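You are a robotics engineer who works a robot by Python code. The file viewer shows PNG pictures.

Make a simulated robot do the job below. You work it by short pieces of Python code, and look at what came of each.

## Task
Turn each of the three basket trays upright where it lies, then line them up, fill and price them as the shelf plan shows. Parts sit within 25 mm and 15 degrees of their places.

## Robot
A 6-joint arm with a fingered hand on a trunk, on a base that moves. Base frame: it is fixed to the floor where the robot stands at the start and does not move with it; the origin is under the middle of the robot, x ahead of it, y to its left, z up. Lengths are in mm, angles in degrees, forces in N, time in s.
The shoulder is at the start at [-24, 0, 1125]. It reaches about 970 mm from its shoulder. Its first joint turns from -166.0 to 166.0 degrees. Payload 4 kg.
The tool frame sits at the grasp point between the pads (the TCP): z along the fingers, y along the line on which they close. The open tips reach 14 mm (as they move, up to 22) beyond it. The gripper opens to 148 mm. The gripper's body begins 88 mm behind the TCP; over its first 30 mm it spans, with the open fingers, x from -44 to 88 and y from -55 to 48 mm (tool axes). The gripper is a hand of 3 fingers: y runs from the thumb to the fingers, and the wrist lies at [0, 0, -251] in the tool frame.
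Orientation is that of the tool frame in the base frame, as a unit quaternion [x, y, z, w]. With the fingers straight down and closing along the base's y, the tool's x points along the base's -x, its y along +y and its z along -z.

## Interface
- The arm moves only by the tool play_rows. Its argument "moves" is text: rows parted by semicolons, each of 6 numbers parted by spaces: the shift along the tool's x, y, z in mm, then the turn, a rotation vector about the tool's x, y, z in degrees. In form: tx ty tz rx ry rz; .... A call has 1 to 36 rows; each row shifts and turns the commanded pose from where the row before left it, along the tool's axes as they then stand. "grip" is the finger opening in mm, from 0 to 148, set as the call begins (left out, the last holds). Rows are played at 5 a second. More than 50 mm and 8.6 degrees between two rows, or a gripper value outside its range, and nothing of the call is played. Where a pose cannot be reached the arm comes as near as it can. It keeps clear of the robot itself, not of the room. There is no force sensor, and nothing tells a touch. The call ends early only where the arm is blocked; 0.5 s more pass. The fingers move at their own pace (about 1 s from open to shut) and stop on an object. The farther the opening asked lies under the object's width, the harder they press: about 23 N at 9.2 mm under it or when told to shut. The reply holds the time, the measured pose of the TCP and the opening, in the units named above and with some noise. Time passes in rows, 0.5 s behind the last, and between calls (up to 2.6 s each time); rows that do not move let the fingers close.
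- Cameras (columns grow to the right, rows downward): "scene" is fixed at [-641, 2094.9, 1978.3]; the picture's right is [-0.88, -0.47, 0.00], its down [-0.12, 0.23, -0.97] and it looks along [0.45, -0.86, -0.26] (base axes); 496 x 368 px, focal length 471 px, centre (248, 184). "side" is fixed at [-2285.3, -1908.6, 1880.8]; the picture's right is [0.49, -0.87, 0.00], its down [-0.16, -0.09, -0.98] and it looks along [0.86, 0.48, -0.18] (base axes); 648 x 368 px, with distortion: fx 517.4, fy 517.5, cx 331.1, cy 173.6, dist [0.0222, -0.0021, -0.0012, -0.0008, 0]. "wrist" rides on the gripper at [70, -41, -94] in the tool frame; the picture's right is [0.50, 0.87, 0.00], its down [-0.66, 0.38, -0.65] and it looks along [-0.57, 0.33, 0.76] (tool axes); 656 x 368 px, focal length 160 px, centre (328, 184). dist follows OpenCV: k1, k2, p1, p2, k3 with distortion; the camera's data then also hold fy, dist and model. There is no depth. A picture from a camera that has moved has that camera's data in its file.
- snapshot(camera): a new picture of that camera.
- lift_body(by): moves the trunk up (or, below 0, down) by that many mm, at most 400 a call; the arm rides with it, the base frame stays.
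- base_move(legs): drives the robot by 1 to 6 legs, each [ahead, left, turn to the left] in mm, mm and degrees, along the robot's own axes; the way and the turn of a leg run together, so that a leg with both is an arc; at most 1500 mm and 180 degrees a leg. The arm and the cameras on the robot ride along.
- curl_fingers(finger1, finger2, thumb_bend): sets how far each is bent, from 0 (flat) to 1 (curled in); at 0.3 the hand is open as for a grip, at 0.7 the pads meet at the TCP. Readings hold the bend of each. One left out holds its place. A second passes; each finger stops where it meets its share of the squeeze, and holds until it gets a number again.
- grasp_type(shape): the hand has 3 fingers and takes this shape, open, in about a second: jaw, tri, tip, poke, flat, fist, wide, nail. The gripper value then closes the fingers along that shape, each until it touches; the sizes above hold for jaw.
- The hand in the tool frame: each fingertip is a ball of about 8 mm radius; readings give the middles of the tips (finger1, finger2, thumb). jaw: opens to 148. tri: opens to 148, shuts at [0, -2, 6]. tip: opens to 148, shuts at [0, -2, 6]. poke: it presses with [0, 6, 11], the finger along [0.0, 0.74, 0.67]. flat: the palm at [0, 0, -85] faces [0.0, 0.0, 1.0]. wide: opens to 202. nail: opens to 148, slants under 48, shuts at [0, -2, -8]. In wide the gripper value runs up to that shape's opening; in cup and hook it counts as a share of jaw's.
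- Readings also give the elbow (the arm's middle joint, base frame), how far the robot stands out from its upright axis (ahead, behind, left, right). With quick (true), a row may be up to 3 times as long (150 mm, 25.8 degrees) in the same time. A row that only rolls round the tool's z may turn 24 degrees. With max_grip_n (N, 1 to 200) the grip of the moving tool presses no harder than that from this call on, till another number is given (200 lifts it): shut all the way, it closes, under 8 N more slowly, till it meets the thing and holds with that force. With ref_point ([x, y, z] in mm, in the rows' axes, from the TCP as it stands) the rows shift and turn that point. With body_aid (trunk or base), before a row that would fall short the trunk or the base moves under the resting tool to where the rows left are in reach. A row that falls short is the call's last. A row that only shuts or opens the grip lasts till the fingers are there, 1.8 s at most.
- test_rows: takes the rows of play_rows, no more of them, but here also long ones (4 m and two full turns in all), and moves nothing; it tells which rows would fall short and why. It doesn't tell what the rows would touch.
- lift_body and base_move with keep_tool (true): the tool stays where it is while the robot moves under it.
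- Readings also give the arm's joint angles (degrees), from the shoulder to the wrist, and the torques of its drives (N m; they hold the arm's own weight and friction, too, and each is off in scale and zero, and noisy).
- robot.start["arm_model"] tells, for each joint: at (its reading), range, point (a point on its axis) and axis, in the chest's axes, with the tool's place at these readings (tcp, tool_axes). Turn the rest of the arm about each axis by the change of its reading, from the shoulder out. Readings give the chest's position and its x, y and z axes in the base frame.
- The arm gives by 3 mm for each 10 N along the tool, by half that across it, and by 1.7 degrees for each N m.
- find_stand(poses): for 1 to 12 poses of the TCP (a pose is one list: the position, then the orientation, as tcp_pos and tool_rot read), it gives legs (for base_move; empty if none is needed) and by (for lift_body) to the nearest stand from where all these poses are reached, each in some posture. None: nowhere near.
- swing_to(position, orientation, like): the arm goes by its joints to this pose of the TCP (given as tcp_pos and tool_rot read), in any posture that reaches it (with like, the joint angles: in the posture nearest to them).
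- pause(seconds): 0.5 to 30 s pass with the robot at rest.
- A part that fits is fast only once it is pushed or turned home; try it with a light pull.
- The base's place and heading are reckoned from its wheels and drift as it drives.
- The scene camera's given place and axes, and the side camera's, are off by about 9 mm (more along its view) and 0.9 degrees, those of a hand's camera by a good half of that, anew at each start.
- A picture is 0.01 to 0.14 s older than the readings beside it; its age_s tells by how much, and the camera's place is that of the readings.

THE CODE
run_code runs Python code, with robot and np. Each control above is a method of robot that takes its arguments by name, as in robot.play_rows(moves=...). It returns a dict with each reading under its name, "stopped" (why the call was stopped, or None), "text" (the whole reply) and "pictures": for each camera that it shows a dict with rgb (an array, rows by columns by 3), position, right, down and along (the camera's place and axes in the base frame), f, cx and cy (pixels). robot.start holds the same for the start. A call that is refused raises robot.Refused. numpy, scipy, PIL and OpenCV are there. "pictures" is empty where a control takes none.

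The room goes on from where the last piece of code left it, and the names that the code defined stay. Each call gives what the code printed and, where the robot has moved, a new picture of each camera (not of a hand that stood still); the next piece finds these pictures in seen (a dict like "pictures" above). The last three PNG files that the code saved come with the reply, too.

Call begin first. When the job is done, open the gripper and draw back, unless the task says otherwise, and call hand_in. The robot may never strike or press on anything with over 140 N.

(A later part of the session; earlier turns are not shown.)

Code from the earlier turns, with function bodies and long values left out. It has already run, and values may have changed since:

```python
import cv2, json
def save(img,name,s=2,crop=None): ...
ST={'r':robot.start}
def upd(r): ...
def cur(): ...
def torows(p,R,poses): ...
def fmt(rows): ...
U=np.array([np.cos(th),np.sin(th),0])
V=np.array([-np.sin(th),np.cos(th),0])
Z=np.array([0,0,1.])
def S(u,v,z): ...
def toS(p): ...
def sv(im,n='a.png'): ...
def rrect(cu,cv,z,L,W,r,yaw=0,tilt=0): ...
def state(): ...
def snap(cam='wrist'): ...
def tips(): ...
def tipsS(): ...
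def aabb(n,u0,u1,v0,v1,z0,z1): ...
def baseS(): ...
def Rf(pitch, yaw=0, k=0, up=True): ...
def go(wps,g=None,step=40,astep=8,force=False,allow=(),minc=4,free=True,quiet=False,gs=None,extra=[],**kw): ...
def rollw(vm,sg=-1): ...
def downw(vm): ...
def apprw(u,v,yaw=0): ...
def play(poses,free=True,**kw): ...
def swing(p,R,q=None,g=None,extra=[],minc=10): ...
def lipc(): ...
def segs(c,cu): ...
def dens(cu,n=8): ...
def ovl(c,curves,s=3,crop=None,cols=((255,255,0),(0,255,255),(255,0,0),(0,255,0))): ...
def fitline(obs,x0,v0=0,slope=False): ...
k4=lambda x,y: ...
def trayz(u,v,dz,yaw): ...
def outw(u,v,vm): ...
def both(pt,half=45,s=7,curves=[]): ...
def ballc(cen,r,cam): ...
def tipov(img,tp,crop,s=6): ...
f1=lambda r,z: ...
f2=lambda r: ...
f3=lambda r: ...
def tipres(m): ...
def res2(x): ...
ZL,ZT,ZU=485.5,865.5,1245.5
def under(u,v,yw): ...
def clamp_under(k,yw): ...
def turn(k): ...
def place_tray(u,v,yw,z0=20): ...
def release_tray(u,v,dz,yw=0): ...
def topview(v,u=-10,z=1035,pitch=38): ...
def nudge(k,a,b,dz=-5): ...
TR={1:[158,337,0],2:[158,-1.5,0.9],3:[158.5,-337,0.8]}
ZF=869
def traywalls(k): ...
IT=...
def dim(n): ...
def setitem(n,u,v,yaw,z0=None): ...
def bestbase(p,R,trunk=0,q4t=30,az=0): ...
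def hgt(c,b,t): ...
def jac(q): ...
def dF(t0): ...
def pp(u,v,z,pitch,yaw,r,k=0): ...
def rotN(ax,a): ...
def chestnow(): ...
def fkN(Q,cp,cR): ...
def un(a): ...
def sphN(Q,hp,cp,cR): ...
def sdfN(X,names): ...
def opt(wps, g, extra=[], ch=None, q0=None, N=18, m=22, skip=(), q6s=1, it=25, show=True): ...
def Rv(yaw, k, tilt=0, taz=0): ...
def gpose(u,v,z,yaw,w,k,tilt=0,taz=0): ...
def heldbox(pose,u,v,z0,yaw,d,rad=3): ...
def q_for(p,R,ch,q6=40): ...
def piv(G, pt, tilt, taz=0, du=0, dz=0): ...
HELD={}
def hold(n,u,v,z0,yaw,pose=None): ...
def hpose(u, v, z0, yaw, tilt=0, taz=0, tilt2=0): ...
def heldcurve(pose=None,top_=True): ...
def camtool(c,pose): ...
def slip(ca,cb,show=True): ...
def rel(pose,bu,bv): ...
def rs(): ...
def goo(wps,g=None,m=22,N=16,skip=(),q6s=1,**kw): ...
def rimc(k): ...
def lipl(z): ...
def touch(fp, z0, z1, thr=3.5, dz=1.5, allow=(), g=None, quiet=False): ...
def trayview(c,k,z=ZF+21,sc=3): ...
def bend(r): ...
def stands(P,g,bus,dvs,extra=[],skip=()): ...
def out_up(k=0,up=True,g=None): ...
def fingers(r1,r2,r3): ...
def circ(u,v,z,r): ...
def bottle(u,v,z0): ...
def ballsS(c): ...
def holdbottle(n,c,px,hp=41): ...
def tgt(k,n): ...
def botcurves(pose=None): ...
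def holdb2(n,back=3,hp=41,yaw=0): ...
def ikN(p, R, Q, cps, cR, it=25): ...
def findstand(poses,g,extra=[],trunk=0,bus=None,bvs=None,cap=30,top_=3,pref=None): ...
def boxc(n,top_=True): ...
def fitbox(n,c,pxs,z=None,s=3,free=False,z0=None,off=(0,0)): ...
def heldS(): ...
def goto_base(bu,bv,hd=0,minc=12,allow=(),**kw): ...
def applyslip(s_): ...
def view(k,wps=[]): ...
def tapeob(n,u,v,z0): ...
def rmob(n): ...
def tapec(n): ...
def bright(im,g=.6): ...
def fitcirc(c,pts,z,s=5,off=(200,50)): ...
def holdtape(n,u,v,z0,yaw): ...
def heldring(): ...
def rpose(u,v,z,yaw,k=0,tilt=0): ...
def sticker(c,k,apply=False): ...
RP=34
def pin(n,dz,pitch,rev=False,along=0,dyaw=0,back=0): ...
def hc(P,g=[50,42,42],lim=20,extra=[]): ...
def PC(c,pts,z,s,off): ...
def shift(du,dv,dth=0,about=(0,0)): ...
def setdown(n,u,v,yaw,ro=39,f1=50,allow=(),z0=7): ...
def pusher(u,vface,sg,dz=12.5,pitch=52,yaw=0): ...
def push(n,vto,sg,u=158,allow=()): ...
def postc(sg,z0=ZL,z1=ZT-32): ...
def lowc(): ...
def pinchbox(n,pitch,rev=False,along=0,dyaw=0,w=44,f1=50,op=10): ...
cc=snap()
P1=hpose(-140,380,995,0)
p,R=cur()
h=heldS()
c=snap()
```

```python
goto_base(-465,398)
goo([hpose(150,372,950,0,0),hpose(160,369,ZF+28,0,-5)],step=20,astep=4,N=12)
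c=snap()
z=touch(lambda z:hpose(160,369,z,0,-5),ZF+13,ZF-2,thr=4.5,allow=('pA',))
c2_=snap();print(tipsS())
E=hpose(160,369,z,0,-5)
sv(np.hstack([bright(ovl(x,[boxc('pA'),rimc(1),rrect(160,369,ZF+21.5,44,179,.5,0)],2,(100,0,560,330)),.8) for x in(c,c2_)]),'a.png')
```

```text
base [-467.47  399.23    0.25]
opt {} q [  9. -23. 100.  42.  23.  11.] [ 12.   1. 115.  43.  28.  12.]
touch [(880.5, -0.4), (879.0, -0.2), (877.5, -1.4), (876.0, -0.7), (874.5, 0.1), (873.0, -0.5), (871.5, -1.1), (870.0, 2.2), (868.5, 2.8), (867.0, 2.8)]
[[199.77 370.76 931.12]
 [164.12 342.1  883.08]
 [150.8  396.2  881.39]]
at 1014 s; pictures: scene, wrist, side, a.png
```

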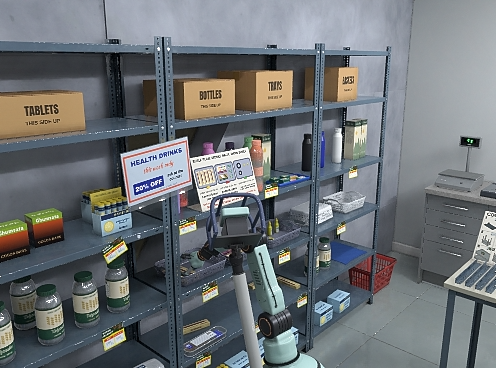

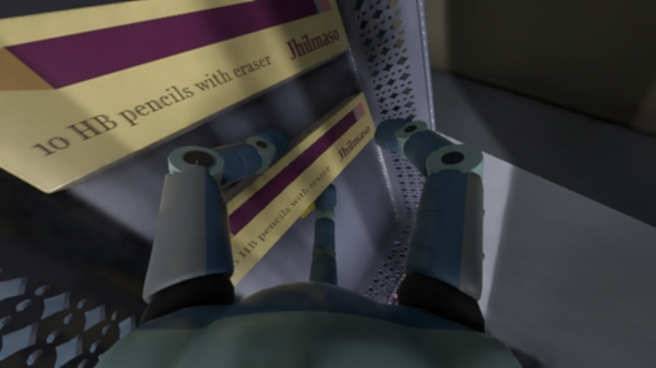

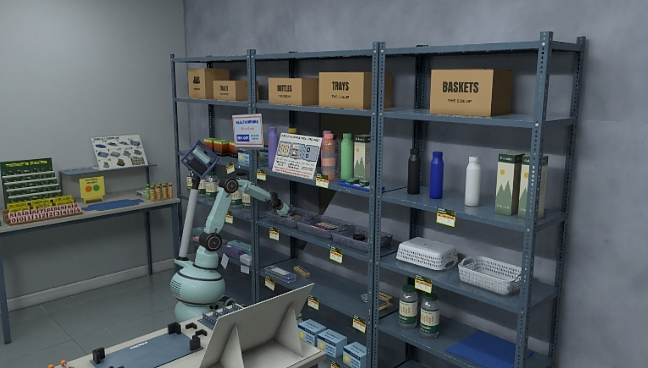

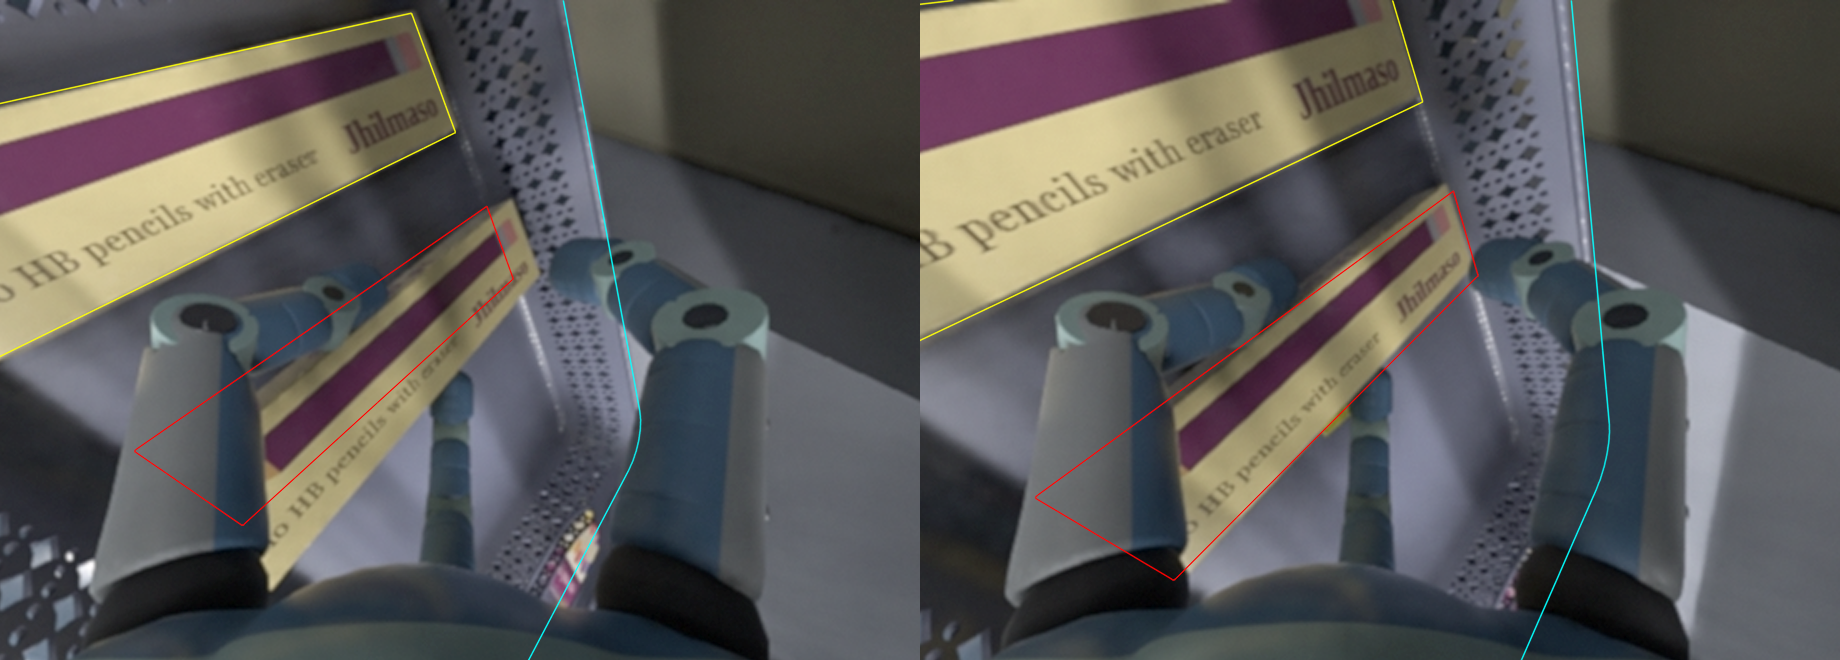

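```python
E=hpose(160,369,z+2,0,-5);go([E],quiet=True,free=False,allow=('bT','pA'))
fingers(50,40,40);HELD.clear();setitem('pE',160,370,0,ZF+1.5)
go([(E[0]+28*Z,E[1])],step=9,allow=('pE','pA','bT'),quiet=True)
fingers(25,42,42)
goo([pp(158,335,ZF+50,50,45,42),pusher(158,370-22-14,1,36)],N=12,step=20,astep=6)
upd(robot.pause(seconds=.5));c=snap()
im1=bright(ovl(c,[boxc('pA'),boxc('pE'),rimc(1)],2),.8)
c=push('pE',404.5,1,allow=('pA',))
sv(np.vstack([im1,bright(ovl(c,[boxc('pA'),boxc('pE'),rimc(1),circ(*TR[1][:2],ZF+1.5,5)],2),.8)]),'a.png')
```

```text
opt {'pA': '15 f3.2@0.0', 'pE': '11 tip3@0.0'} q [  9.   1.  22.  42.  23. -39.] [ 21.  44. 100.  43. 110.  11.]
chk n=12 err 0.0 dq 2 q4 29..41 q5 41..42 q6 100..106 q7 -43..-43 {'bT': '9 tip3@11', 'pA': '18 tip1@11', 'pE': '-16 tip3@11'}
force [-0.36 -0.86  0.54]
at 1029 s; pictures: scene, wrist, side, a.png
```

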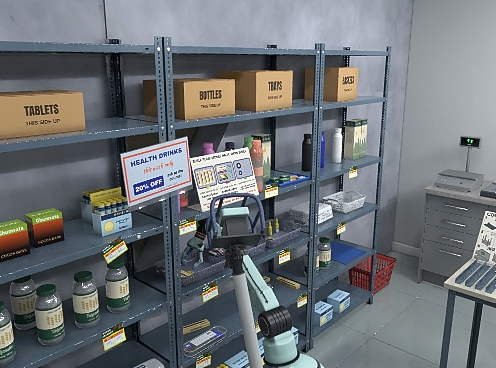

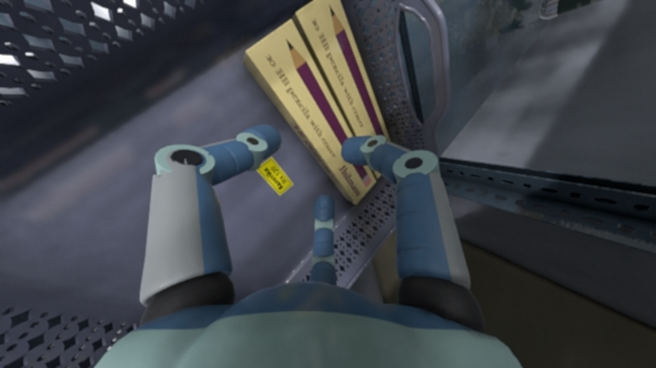

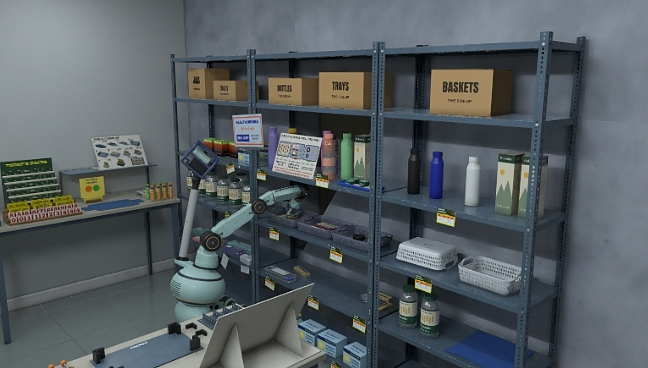

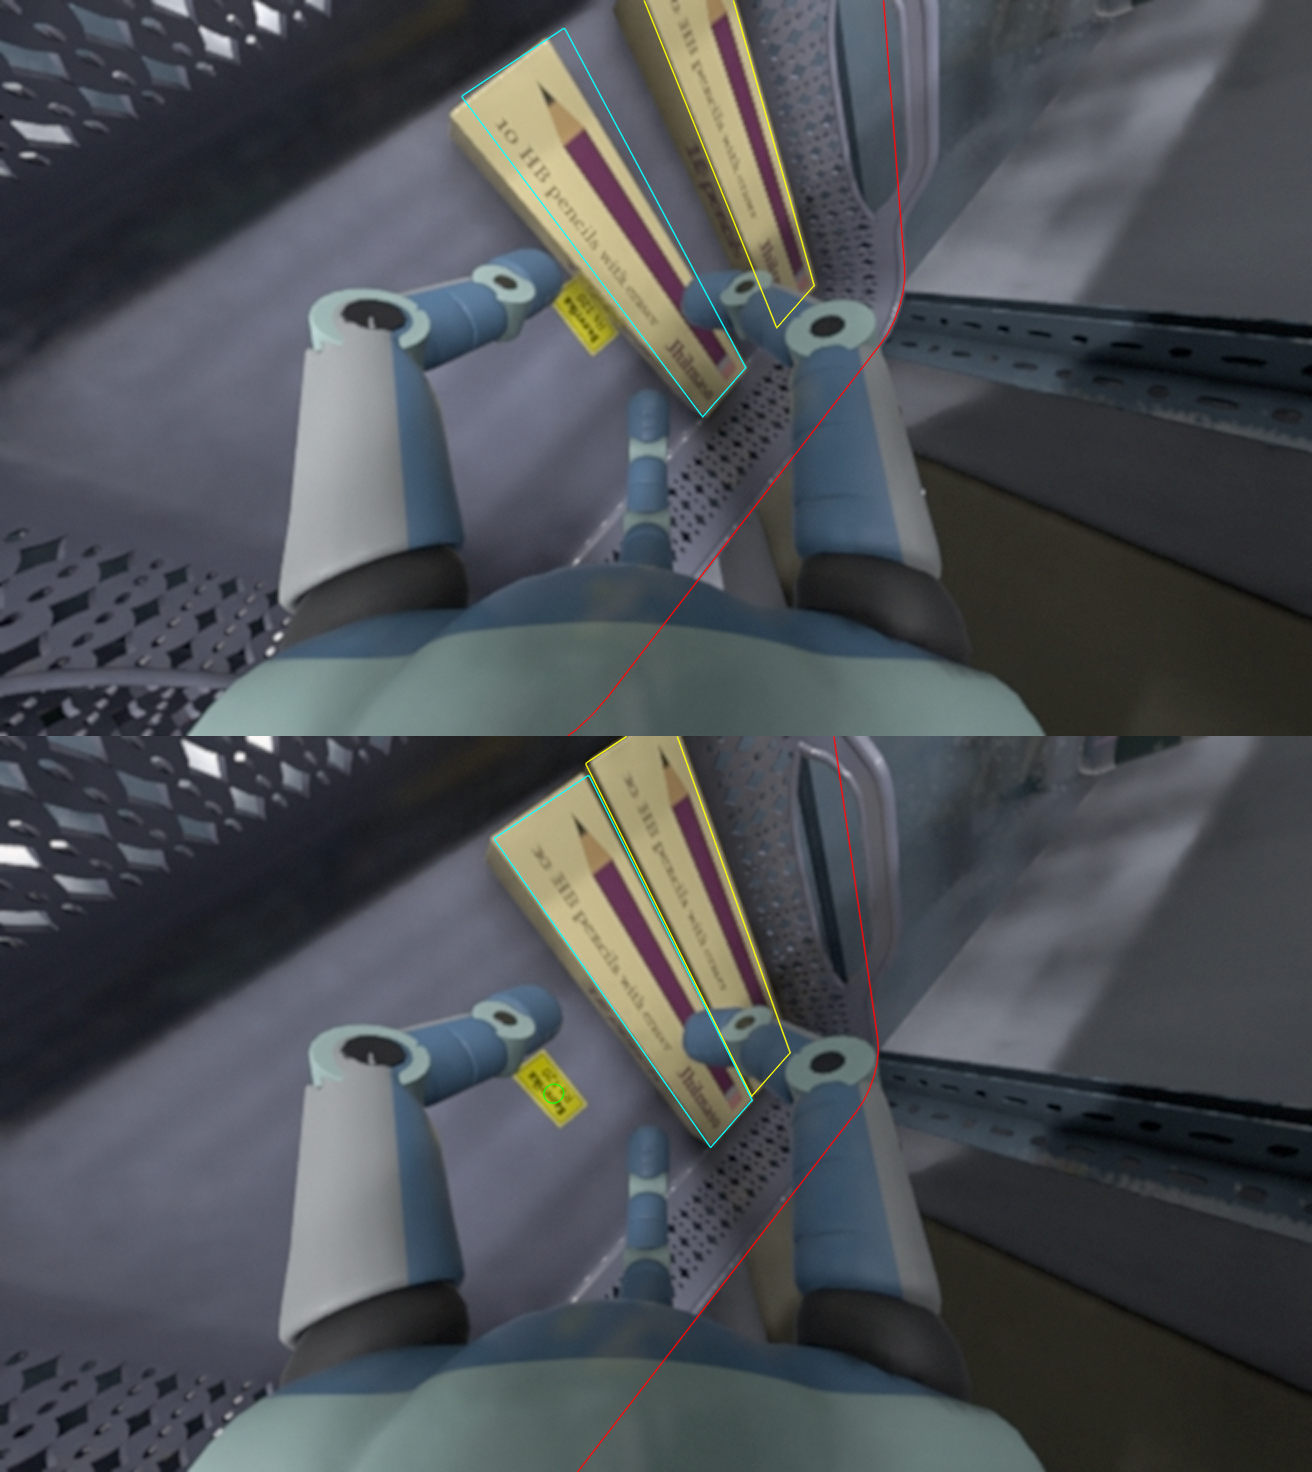

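```python
setitem('pE',158.5,403.5,0,ZF+1.5)
def leave(sg):
    v=baseS()[1];goo([pp(150,337+sg*20,ZF+58,50,45*sg,42),pp(120,337+sg*20,ZF+88,45,10*sg,42),(S(-60,v,1010),Rf(52,0,0,True))],N=16)
leave(1)
goto_base(-520,380);goto_base(-490,20);fingers(50,46,46)
goo([(S(-90,-150,850),Rf(55,-10,0,True)),pp(-60,-350,ZL+170,50,-15,RP),pp(0,-420,ZL+80,46,-17,RP)],m=40,N=14)
upd(robot.pause(seconds=.5));c=snap();state()
sv(bright(ovl(c,lowc(),3),.8),'a.png')
```

```text
opt {} q [  0. -33.  28.   0.  42. -39.] [ 19.  41. 117.  42. 107.  60.]
base [-520.69  380.84    0.05]
base [-490.78   12.53    0.35]
opt {} q [ -0. -33. 100.  -0.  32. -75.] [ 48.  43. 123. 117.  50.  61.]
t 1046.5 tcpS [   9.98 -423.26  578.5 ] z [0.67, -0.2, -0.72] y [0.09, -0.93, 0.35] gap 68.9 q [ 47.5  43.5  99.4 117.   31.5 -75.4] trunk 0.0
at 1047 s; pictures: scene, wrist, side, a.png
```

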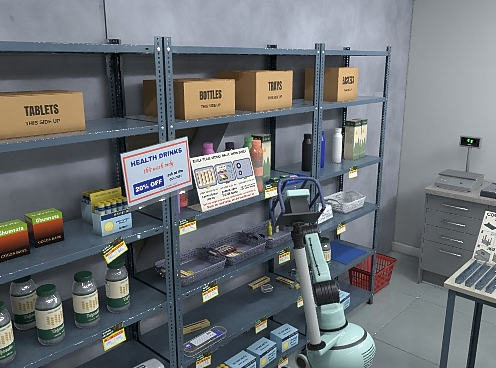

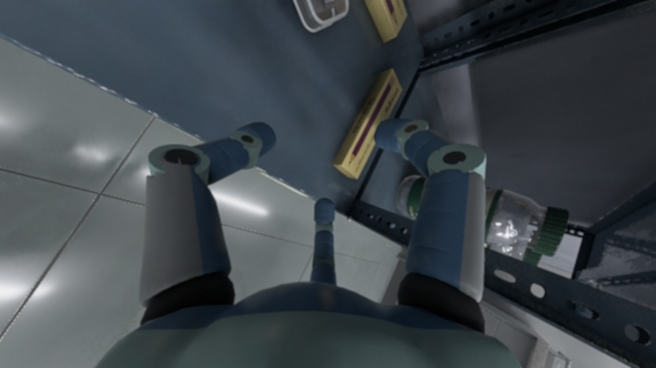

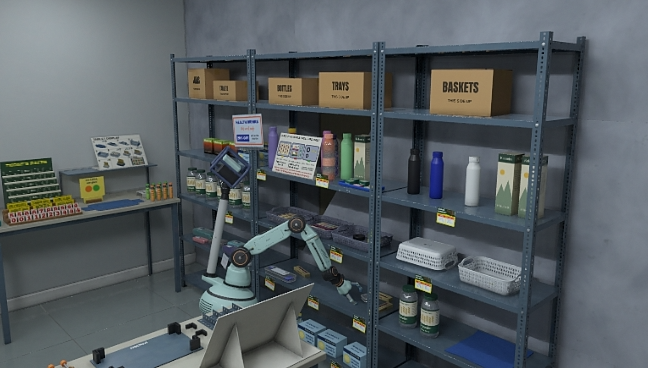

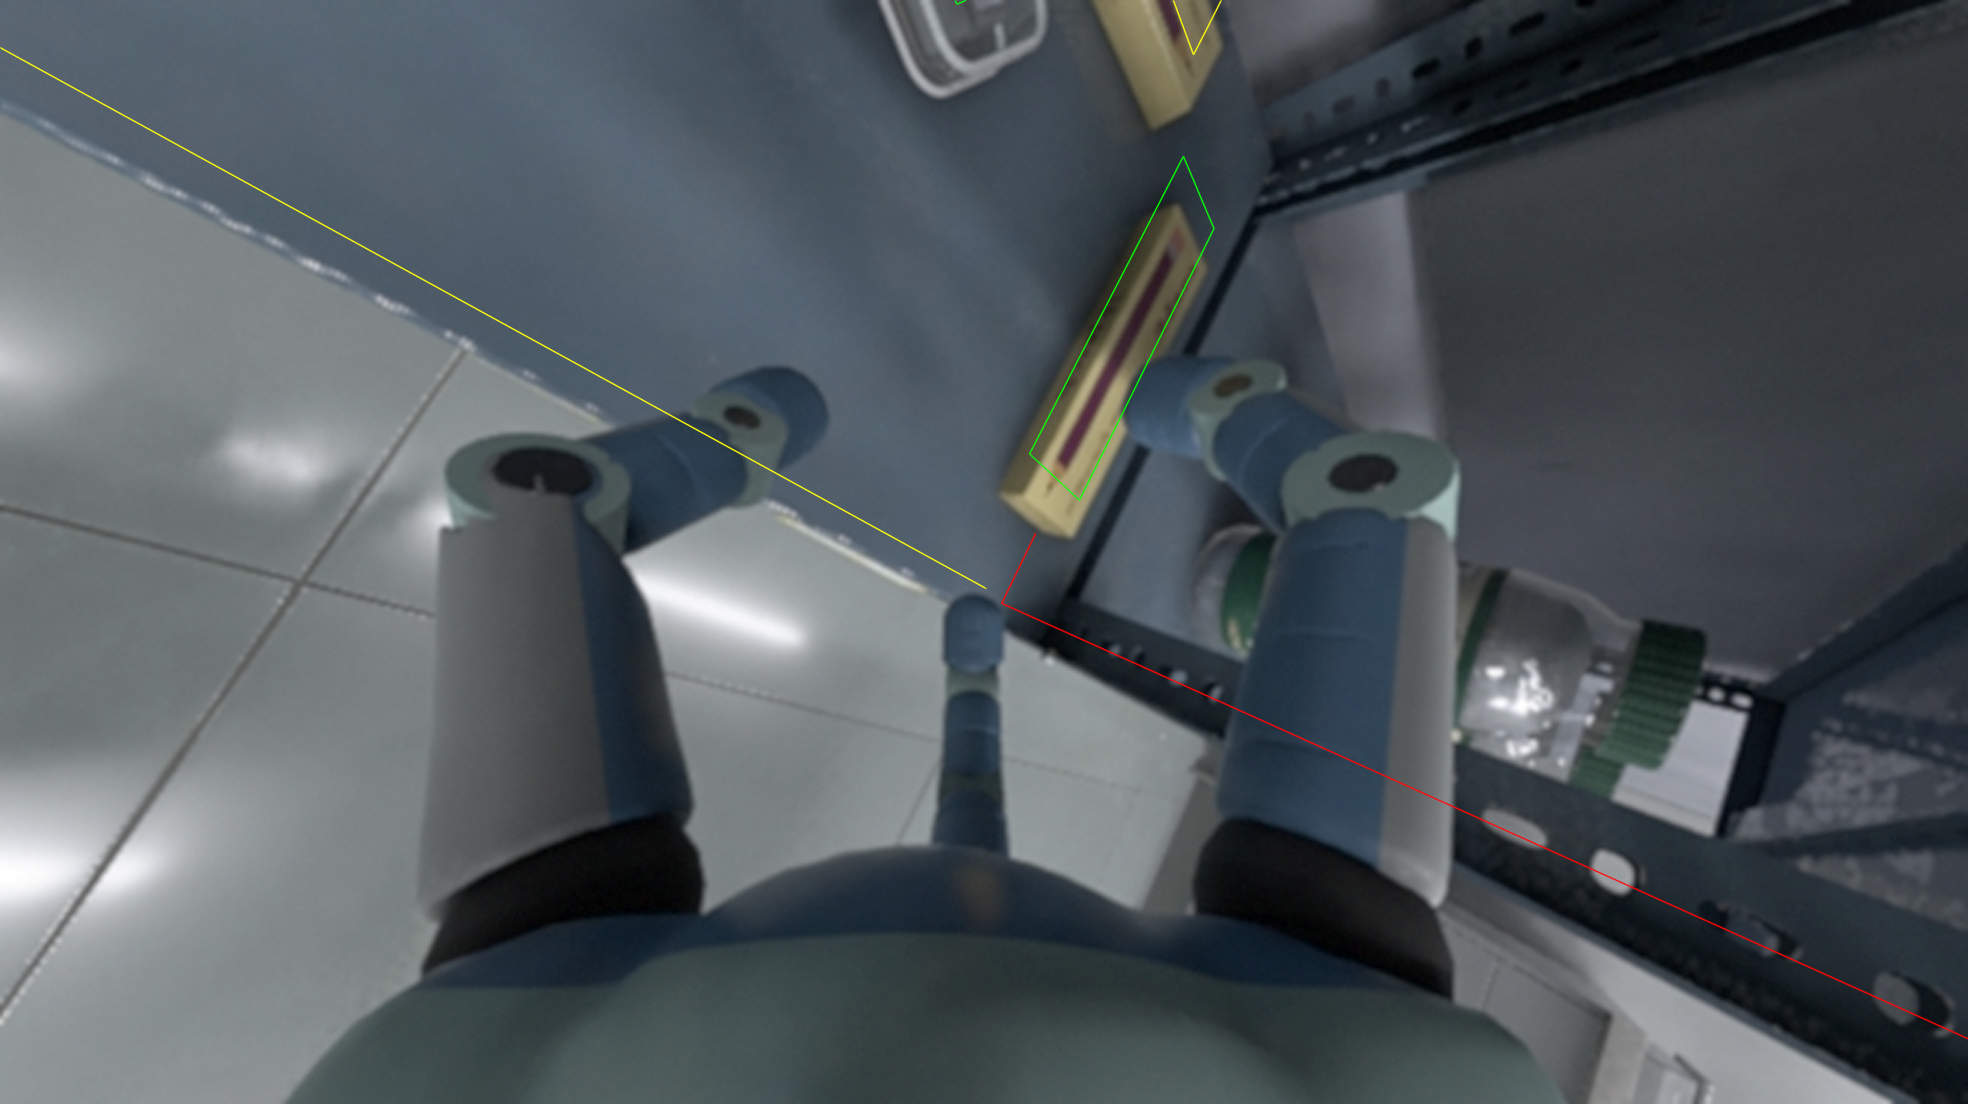

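```python
L_=PC(c,[(20,118),(150,186),(320,270),(465,350),(600,418),(790,517),(910,578)],ZL-1,3,(0,0));print(L_)
Pb=PC(c,[(1176,203),(1207,266),(1073,537),(1024,494)],ZL+20,3,(0,0));print(Pb,Pb.mean(0),IT['pB'])
print(PC(c,[(1190,112),(1222,40)],ZL+20,3,(0,0)),toS(boxc('pC'))[::7,:2])
```

```text
[[  -9.59 -258.53]
 [  -9.94 -272.34]
 [  -9.51 -294.65]
 [ -10.98 -320.31]
 [ -11.03 -351.  ]
 [ -12.27 -414.78]
 [ -12.84 -476.26]]
[[ 223.49 -503.09]
 [ 224.14 -545.95]
 [  44.95 -542.18]
 [  46.74 -498.2 ]] [ 134.83 -522.36] [153, -513.5, -1]
[[ 260.77 -484.42]
 [ 304.98 -482.02]] [[ 279.5 -291. ]
 [ 279.  -469.5]
 [ 322.5 -470. ]
 [ 323.  -291.5]
 [ 279.5 -291. ]]
at 1047 s; pictures: none, as the robot has not moved
```

```python
shift(-17,-10.5,-0.8,(120,-500));print(baseS())
aabb('jar',20,200,-720,-610,ZL,ZL+200)
stands(pin('pB',13,46,dyaw=-16),[50,42,42],(baseS()[0],),(baseS()[1]+513.5,),skip=('pB','bL'))
goo([pp(70,-470,ZL+55,46,-17,RP),pin('pB',36,46,dyaw=-16,back=15)],m=25,N=10,step=25)
upd(robot.pause(seconds=.5));c=snap();state()
sv(bright(ovl(c,lowc(),3),.8),'a.png')
```

```text
[-480.96   14.5     1.15]
-480.95859086954033 12 e0 [ 43.  73.  42.  66.  27. -15.] {'postR': (16, 'wrist')}
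opt {'postR': '9 palm@9.0', 'pB': '8 tip2@9.0'} q [ 44.  43.  51.  73.  27. -75.] [ 48.  67. 100. 117.  32. -24.]
t 1049.9 tcpS [ 146.15 -510.93  537.3 ] z [0.67, -0.2, -0.72] y [0.09, -0.93, 0.35] gap 68.9 q [ 45.2  66.8  51.3  73.4  26.8 -23.9] trunk 0.0
at 1050 s; pictures: scene, wrist, side, a.png
```

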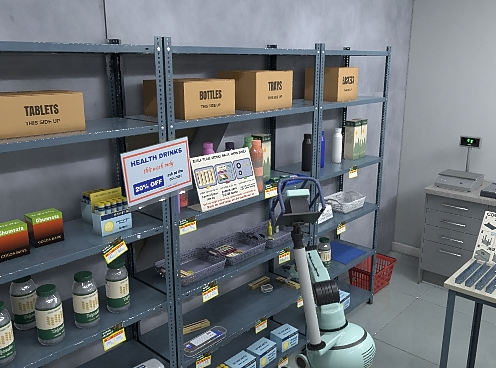

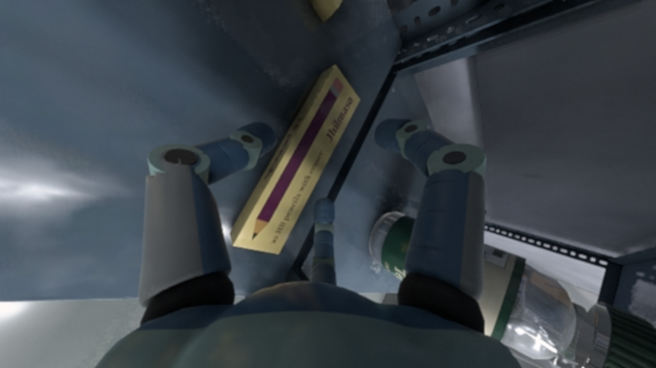

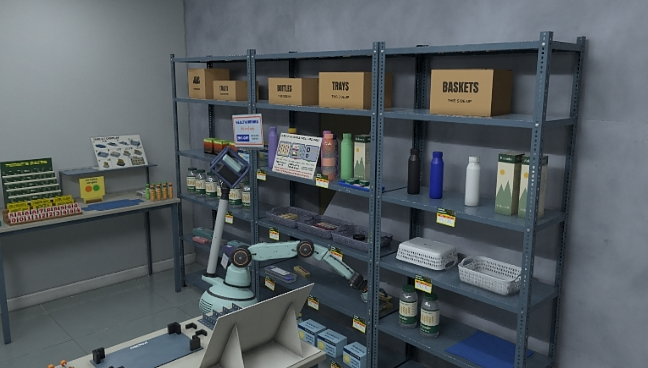

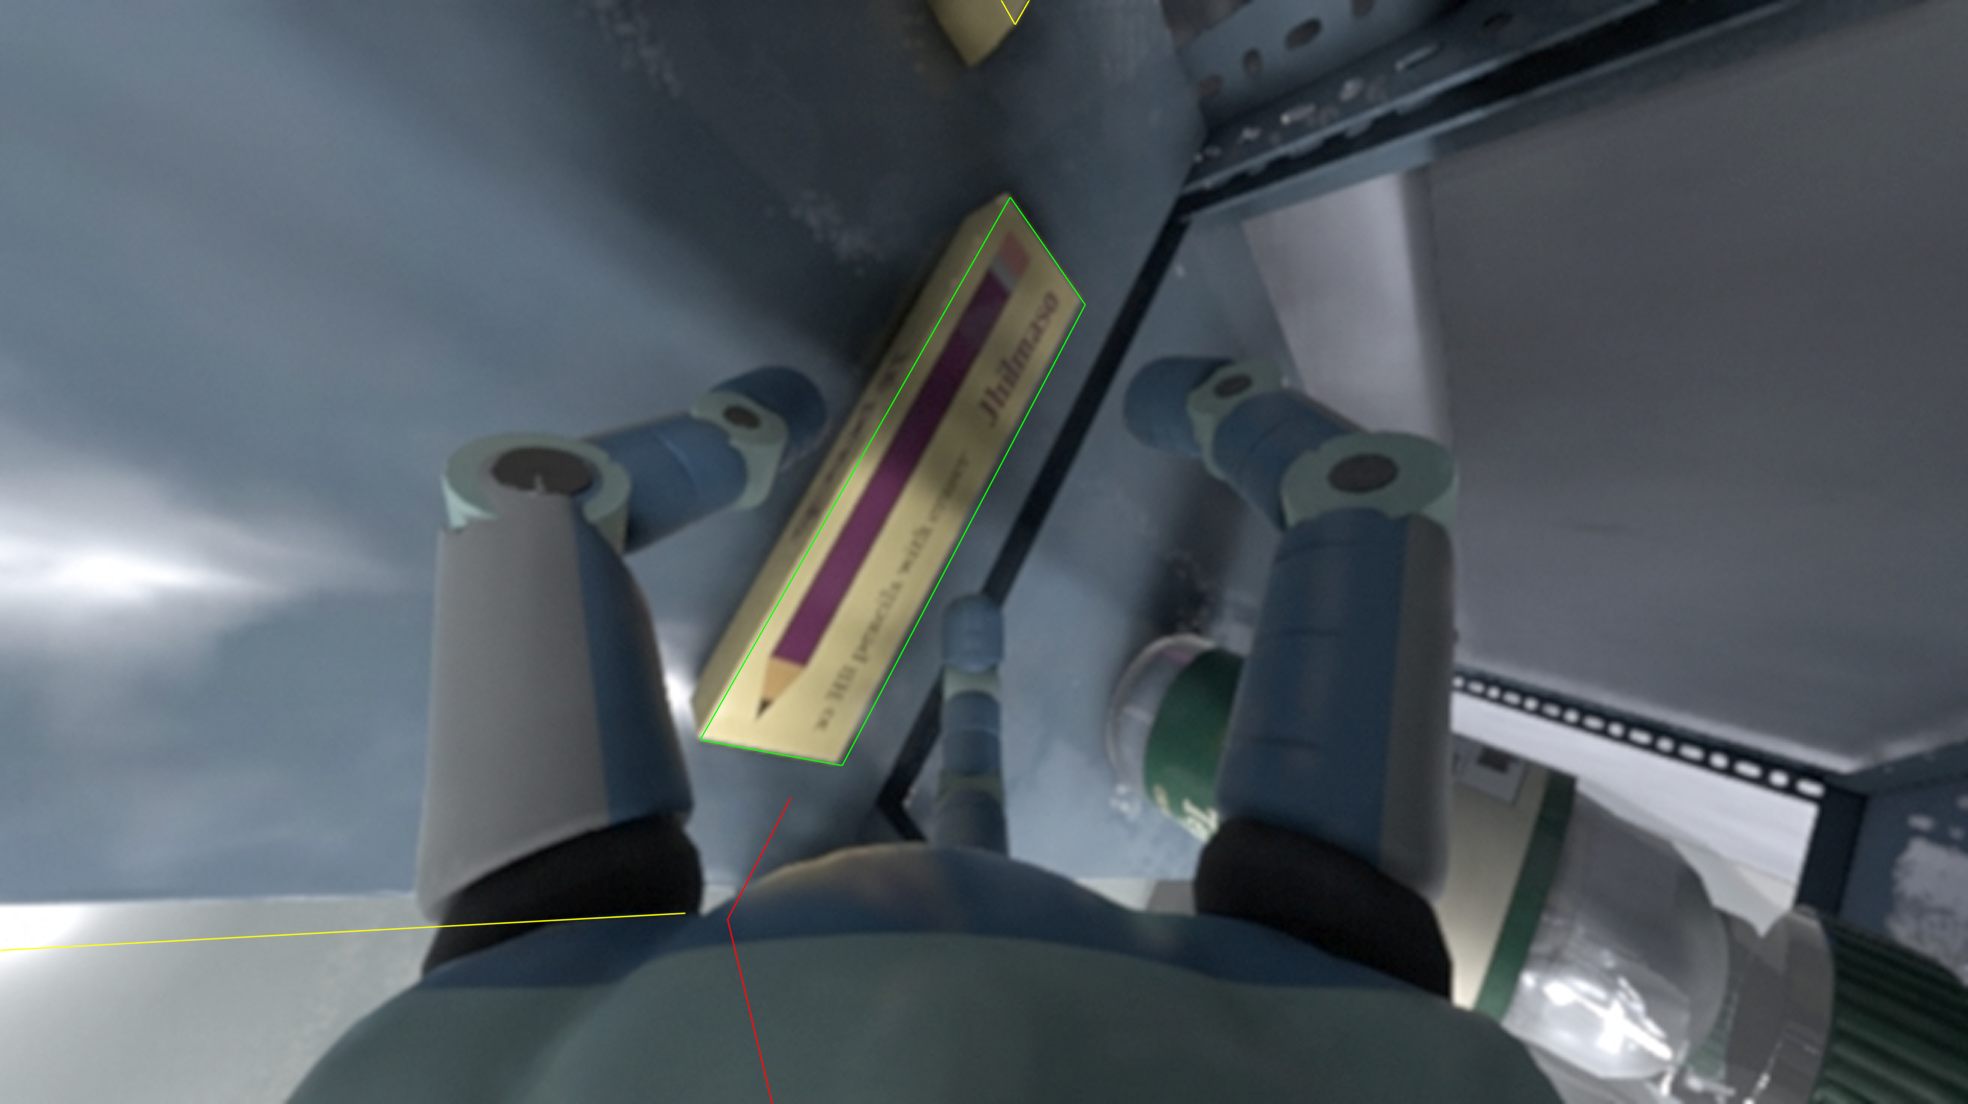

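```python
import inspect
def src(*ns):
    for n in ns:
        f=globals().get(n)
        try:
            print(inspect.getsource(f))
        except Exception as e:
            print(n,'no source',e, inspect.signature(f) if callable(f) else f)
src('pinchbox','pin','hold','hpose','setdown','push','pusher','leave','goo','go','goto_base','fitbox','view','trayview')
print(IT)
print(baseS())
```

```text
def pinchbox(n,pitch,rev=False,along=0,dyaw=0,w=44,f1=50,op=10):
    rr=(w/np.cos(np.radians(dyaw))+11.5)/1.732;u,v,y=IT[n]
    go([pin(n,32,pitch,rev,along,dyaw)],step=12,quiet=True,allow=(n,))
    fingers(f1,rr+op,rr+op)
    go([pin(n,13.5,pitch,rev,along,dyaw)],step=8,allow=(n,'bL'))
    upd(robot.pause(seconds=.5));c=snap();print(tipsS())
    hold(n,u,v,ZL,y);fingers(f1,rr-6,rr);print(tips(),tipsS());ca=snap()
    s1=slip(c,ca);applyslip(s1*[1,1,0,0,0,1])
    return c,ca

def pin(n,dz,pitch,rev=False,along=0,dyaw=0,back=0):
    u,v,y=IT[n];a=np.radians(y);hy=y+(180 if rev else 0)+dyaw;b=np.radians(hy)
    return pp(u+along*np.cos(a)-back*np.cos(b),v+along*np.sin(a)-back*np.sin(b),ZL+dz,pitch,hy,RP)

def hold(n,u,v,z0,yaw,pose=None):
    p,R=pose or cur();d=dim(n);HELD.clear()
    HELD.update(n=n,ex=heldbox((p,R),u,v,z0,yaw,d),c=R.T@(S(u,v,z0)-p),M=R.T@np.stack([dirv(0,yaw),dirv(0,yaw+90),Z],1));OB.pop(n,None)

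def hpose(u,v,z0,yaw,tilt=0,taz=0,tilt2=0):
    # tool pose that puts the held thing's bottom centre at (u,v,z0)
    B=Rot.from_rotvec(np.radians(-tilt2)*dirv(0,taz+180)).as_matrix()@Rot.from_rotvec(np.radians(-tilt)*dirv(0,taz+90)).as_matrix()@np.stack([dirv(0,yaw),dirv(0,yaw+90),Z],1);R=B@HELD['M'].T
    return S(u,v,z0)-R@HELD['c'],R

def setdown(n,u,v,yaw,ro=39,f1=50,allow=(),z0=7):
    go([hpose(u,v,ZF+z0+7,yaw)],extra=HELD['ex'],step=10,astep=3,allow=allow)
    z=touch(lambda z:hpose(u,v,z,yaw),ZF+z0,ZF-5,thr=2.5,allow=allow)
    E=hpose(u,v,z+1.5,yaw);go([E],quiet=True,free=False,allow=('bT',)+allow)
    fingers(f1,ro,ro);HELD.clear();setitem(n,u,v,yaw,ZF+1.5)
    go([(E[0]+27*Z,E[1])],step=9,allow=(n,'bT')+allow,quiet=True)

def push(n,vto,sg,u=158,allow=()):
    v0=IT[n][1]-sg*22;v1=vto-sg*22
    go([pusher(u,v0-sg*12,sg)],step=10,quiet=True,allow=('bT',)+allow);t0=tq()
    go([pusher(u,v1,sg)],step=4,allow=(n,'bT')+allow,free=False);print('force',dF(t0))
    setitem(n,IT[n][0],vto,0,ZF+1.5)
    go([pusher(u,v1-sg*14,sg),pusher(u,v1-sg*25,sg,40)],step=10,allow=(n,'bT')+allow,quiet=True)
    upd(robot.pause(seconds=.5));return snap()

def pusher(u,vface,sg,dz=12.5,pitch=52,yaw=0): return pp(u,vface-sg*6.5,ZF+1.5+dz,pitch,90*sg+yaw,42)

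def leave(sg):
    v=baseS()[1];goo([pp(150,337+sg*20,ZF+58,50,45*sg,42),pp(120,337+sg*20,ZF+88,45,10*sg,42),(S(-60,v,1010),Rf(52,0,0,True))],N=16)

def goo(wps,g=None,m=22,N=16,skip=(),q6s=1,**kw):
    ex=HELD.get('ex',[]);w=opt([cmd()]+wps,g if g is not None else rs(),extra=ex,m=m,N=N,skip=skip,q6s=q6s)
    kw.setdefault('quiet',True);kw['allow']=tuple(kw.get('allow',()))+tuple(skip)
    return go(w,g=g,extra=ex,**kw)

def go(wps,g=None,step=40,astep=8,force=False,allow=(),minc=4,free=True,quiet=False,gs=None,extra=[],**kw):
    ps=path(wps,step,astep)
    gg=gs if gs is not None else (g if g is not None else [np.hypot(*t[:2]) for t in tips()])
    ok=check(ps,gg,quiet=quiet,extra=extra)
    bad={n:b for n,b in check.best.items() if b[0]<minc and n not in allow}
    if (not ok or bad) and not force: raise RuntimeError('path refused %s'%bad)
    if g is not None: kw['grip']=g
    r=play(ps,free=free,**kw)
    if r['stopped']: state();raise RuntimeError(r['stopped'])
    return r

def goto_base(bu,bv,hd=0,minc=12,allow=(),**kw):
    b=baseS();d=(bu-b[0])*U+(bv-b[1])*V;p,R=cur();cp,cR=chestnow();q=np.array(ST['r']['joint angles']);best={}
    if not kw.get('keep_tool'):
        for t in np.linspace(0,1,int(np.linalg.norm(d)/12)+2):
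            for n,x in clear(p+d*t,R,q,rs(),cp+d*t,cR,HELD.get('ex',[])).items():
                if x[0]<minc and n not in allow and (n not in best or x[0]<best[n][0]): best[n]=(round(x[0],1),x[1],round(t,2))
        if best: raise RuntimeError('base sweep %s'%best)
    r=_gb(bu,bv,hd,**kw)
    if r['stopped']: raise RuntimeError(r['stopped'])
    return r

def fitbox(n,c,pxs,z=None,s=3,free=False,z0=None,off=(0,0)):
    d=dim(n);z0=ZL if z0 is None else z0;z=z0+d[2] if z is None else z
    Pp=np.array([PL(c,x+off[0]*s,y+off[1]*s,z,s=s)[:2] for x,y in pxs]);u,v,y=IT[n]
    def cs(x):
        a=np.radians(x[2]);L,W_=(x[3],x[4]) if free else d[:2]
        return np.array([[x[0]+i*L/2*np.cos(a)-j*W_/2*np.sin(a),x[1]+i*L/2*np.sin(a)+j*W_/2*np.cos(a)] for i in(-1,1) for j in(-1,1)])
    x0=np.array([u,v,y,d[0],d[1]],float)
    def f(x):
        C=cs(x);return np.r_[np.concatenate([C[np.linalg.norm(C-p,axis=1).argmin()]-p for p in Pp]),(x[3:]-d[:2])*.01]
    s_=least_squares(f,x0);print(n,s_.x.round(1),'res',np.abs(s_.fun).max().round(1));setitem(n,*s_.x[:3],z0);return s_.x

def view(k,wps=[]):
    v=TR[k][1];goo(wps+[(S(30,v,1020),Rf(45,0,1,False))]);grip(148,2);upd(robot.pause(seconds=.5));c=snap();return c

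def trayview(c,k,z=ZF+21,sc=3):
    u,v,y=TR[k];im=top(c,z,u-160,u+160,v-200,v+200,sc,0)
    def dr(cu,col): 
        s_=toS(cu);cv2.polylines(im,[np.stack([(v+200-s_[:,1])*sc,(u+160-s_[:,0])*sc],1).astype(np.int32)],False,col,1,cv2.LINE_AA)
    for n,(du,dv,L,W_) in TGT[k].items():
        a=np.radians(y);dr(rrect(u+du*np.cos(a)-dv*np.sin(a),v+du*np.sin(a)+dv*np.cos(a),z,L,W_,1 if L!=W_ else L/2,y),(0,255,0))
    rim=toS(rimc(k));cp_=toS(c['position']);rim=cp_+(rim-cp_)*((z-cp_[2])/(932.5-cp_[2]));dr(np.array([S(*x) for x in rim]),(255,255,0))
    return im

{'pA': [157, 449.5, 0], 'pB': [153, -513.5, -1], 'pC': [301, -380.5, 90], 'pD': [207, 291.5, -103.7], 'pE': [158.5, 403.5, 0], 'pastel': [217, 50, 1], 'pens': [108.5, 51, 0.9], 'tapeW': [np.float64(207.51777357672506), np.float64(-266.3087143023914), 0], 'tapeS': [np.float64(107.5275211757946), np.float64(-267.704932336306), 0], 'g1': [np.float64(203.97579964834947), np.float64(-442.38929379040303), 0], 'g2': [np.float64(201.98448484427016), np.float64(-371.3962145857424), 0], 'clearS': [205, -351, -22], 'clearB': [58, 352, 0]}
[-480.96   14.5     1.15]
at 1050 s; pictures: none, as the robot has not moved
```

```python
fitbox('pB',c,[(1005,193),(1081,301),(838,764),(697,738)])
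c0,ca=pinchbox('pB',46,dyaw=-16)
state()
save('a.png',np.vstack([cv2.resize(c0['rgb'],None,fx=2,fy=2),cv2.resize(ca['rgb'],None,fx=2,fy=2)])) if False else None
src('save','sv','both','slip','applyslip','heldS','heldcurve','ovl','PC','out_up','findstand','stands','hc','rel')
```

```text
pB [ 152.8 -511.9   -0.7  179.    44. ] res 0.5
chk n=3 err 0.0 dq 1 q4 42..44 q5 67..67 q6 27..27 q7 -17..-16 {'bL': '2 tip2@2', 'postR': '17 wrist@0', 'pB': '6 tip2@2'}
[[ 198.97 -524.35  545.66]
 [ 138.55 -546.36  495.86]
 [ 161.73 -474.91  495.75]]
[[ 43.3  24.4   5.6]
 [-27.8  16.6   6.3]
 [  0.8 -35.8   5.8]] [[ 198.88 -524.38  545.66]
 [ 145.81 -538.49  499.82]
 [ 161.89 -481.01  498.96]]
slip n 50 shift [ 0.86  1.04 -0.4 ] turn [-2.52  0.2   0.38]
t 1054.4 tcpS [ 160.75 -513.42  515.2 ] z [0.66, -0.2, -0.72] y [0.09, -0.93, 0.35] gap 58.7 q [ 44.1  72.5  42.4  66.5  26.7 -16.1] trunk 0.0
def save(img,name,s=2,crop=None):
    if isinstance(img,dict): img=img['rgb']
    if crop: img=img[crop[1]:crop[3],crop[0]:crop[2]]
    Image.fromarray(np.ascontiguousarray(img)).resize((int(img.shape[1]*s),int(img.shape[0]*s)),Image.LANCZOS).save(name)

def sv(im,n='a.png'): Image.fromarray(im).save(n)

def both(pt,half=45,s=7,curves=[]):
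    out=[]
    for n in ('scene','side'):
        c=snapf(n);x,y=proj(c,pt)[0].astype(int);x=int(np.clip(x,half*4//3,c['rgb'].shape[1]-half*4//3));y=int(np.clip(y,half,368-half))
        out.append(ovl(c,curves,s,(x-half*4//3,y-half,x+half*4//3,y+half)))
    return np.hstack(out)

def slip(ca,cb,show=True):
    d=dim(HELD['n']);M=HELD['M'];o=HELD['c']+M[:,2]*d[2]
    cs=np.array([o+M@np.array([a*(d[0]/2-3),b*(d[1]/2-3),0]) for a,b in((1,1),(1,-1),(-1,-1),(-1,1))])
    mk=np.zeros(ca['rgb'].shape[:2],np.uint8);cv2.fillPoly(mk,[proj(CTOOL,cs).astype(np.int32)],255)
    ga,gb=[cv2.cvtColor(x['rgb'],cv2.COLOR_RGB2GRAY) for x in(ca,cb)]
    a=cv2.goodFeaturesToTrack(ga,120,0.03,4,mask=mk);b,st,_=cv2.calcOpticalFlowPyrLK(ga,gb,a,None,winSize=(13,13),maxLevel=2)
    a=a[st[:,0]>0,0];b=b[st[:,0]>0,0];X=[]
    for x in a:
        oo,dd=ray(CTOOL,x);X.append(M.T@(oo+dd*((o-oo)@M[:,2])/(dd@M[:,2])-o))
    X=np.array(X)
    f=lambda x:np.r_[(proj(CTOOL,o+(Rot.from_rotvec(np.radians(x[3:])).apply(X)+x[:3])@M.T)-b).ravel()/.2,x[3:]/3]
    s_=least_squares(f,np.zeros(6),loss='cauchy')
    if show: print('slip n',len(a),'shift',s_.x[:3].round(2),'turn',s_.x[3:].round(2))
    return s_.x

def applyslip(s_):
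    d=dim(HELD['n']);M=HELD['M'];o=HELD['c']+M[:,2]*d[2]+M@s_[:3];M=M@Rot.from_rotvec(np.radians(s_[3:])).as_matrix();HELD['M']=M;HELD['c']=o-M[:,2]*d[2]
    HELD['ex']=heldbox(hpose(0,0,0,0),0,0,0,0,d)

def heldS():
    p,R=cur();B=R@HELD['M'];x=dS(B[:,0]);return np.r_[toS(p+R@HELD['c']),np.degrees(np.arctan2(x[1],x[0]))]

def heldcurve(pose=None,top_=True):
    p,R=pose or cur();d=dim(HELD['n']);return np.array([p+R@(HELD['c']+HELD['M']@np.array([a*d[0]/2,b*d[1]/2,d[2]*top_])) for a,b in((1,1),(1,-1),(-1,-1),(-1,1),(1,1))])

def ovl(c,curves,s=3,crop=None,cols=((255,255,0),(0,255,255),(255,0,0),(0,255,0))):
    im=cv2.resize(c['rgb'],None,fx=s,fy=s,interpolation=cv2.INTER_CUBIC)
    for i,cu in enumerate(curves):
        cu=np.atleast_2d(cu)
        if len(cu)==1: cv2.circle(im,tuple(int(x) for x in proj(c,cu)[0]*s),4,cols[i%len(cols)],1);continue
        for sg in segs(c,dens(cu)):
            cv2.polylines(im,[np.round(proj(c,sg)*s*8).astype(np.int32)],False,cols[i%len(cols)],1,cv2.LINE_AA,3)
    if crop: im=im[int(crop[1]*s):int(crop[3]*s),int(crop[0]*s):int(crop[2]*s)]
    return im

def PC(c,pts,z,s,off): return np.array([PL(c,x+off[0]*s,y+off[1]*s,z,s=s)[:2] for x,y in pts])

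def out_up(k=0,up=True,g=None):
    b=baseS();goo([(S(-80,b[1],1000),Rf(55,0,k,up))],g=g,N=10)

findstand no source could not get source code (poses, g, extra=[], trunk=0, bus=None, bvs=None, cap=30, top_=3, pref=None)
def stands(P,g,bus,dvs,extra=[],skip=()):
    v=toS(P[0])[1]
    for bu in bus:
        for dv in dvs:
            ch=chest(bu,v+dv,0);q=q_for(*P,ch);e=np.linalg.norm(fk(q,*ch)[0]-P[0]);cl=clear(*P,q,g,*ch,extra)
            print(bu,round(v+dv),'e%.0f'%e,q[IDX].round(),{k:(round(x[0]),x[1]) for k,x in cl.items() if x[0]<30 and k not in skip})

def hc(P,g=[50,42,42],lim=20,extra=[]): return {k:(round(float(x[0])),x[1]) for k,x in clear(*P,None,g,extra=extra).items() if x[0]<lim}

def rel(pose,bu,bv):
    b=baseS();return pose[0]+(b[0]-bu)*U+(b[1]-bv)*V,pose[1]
at 1054 s; pictures: scene, wrist, side
```

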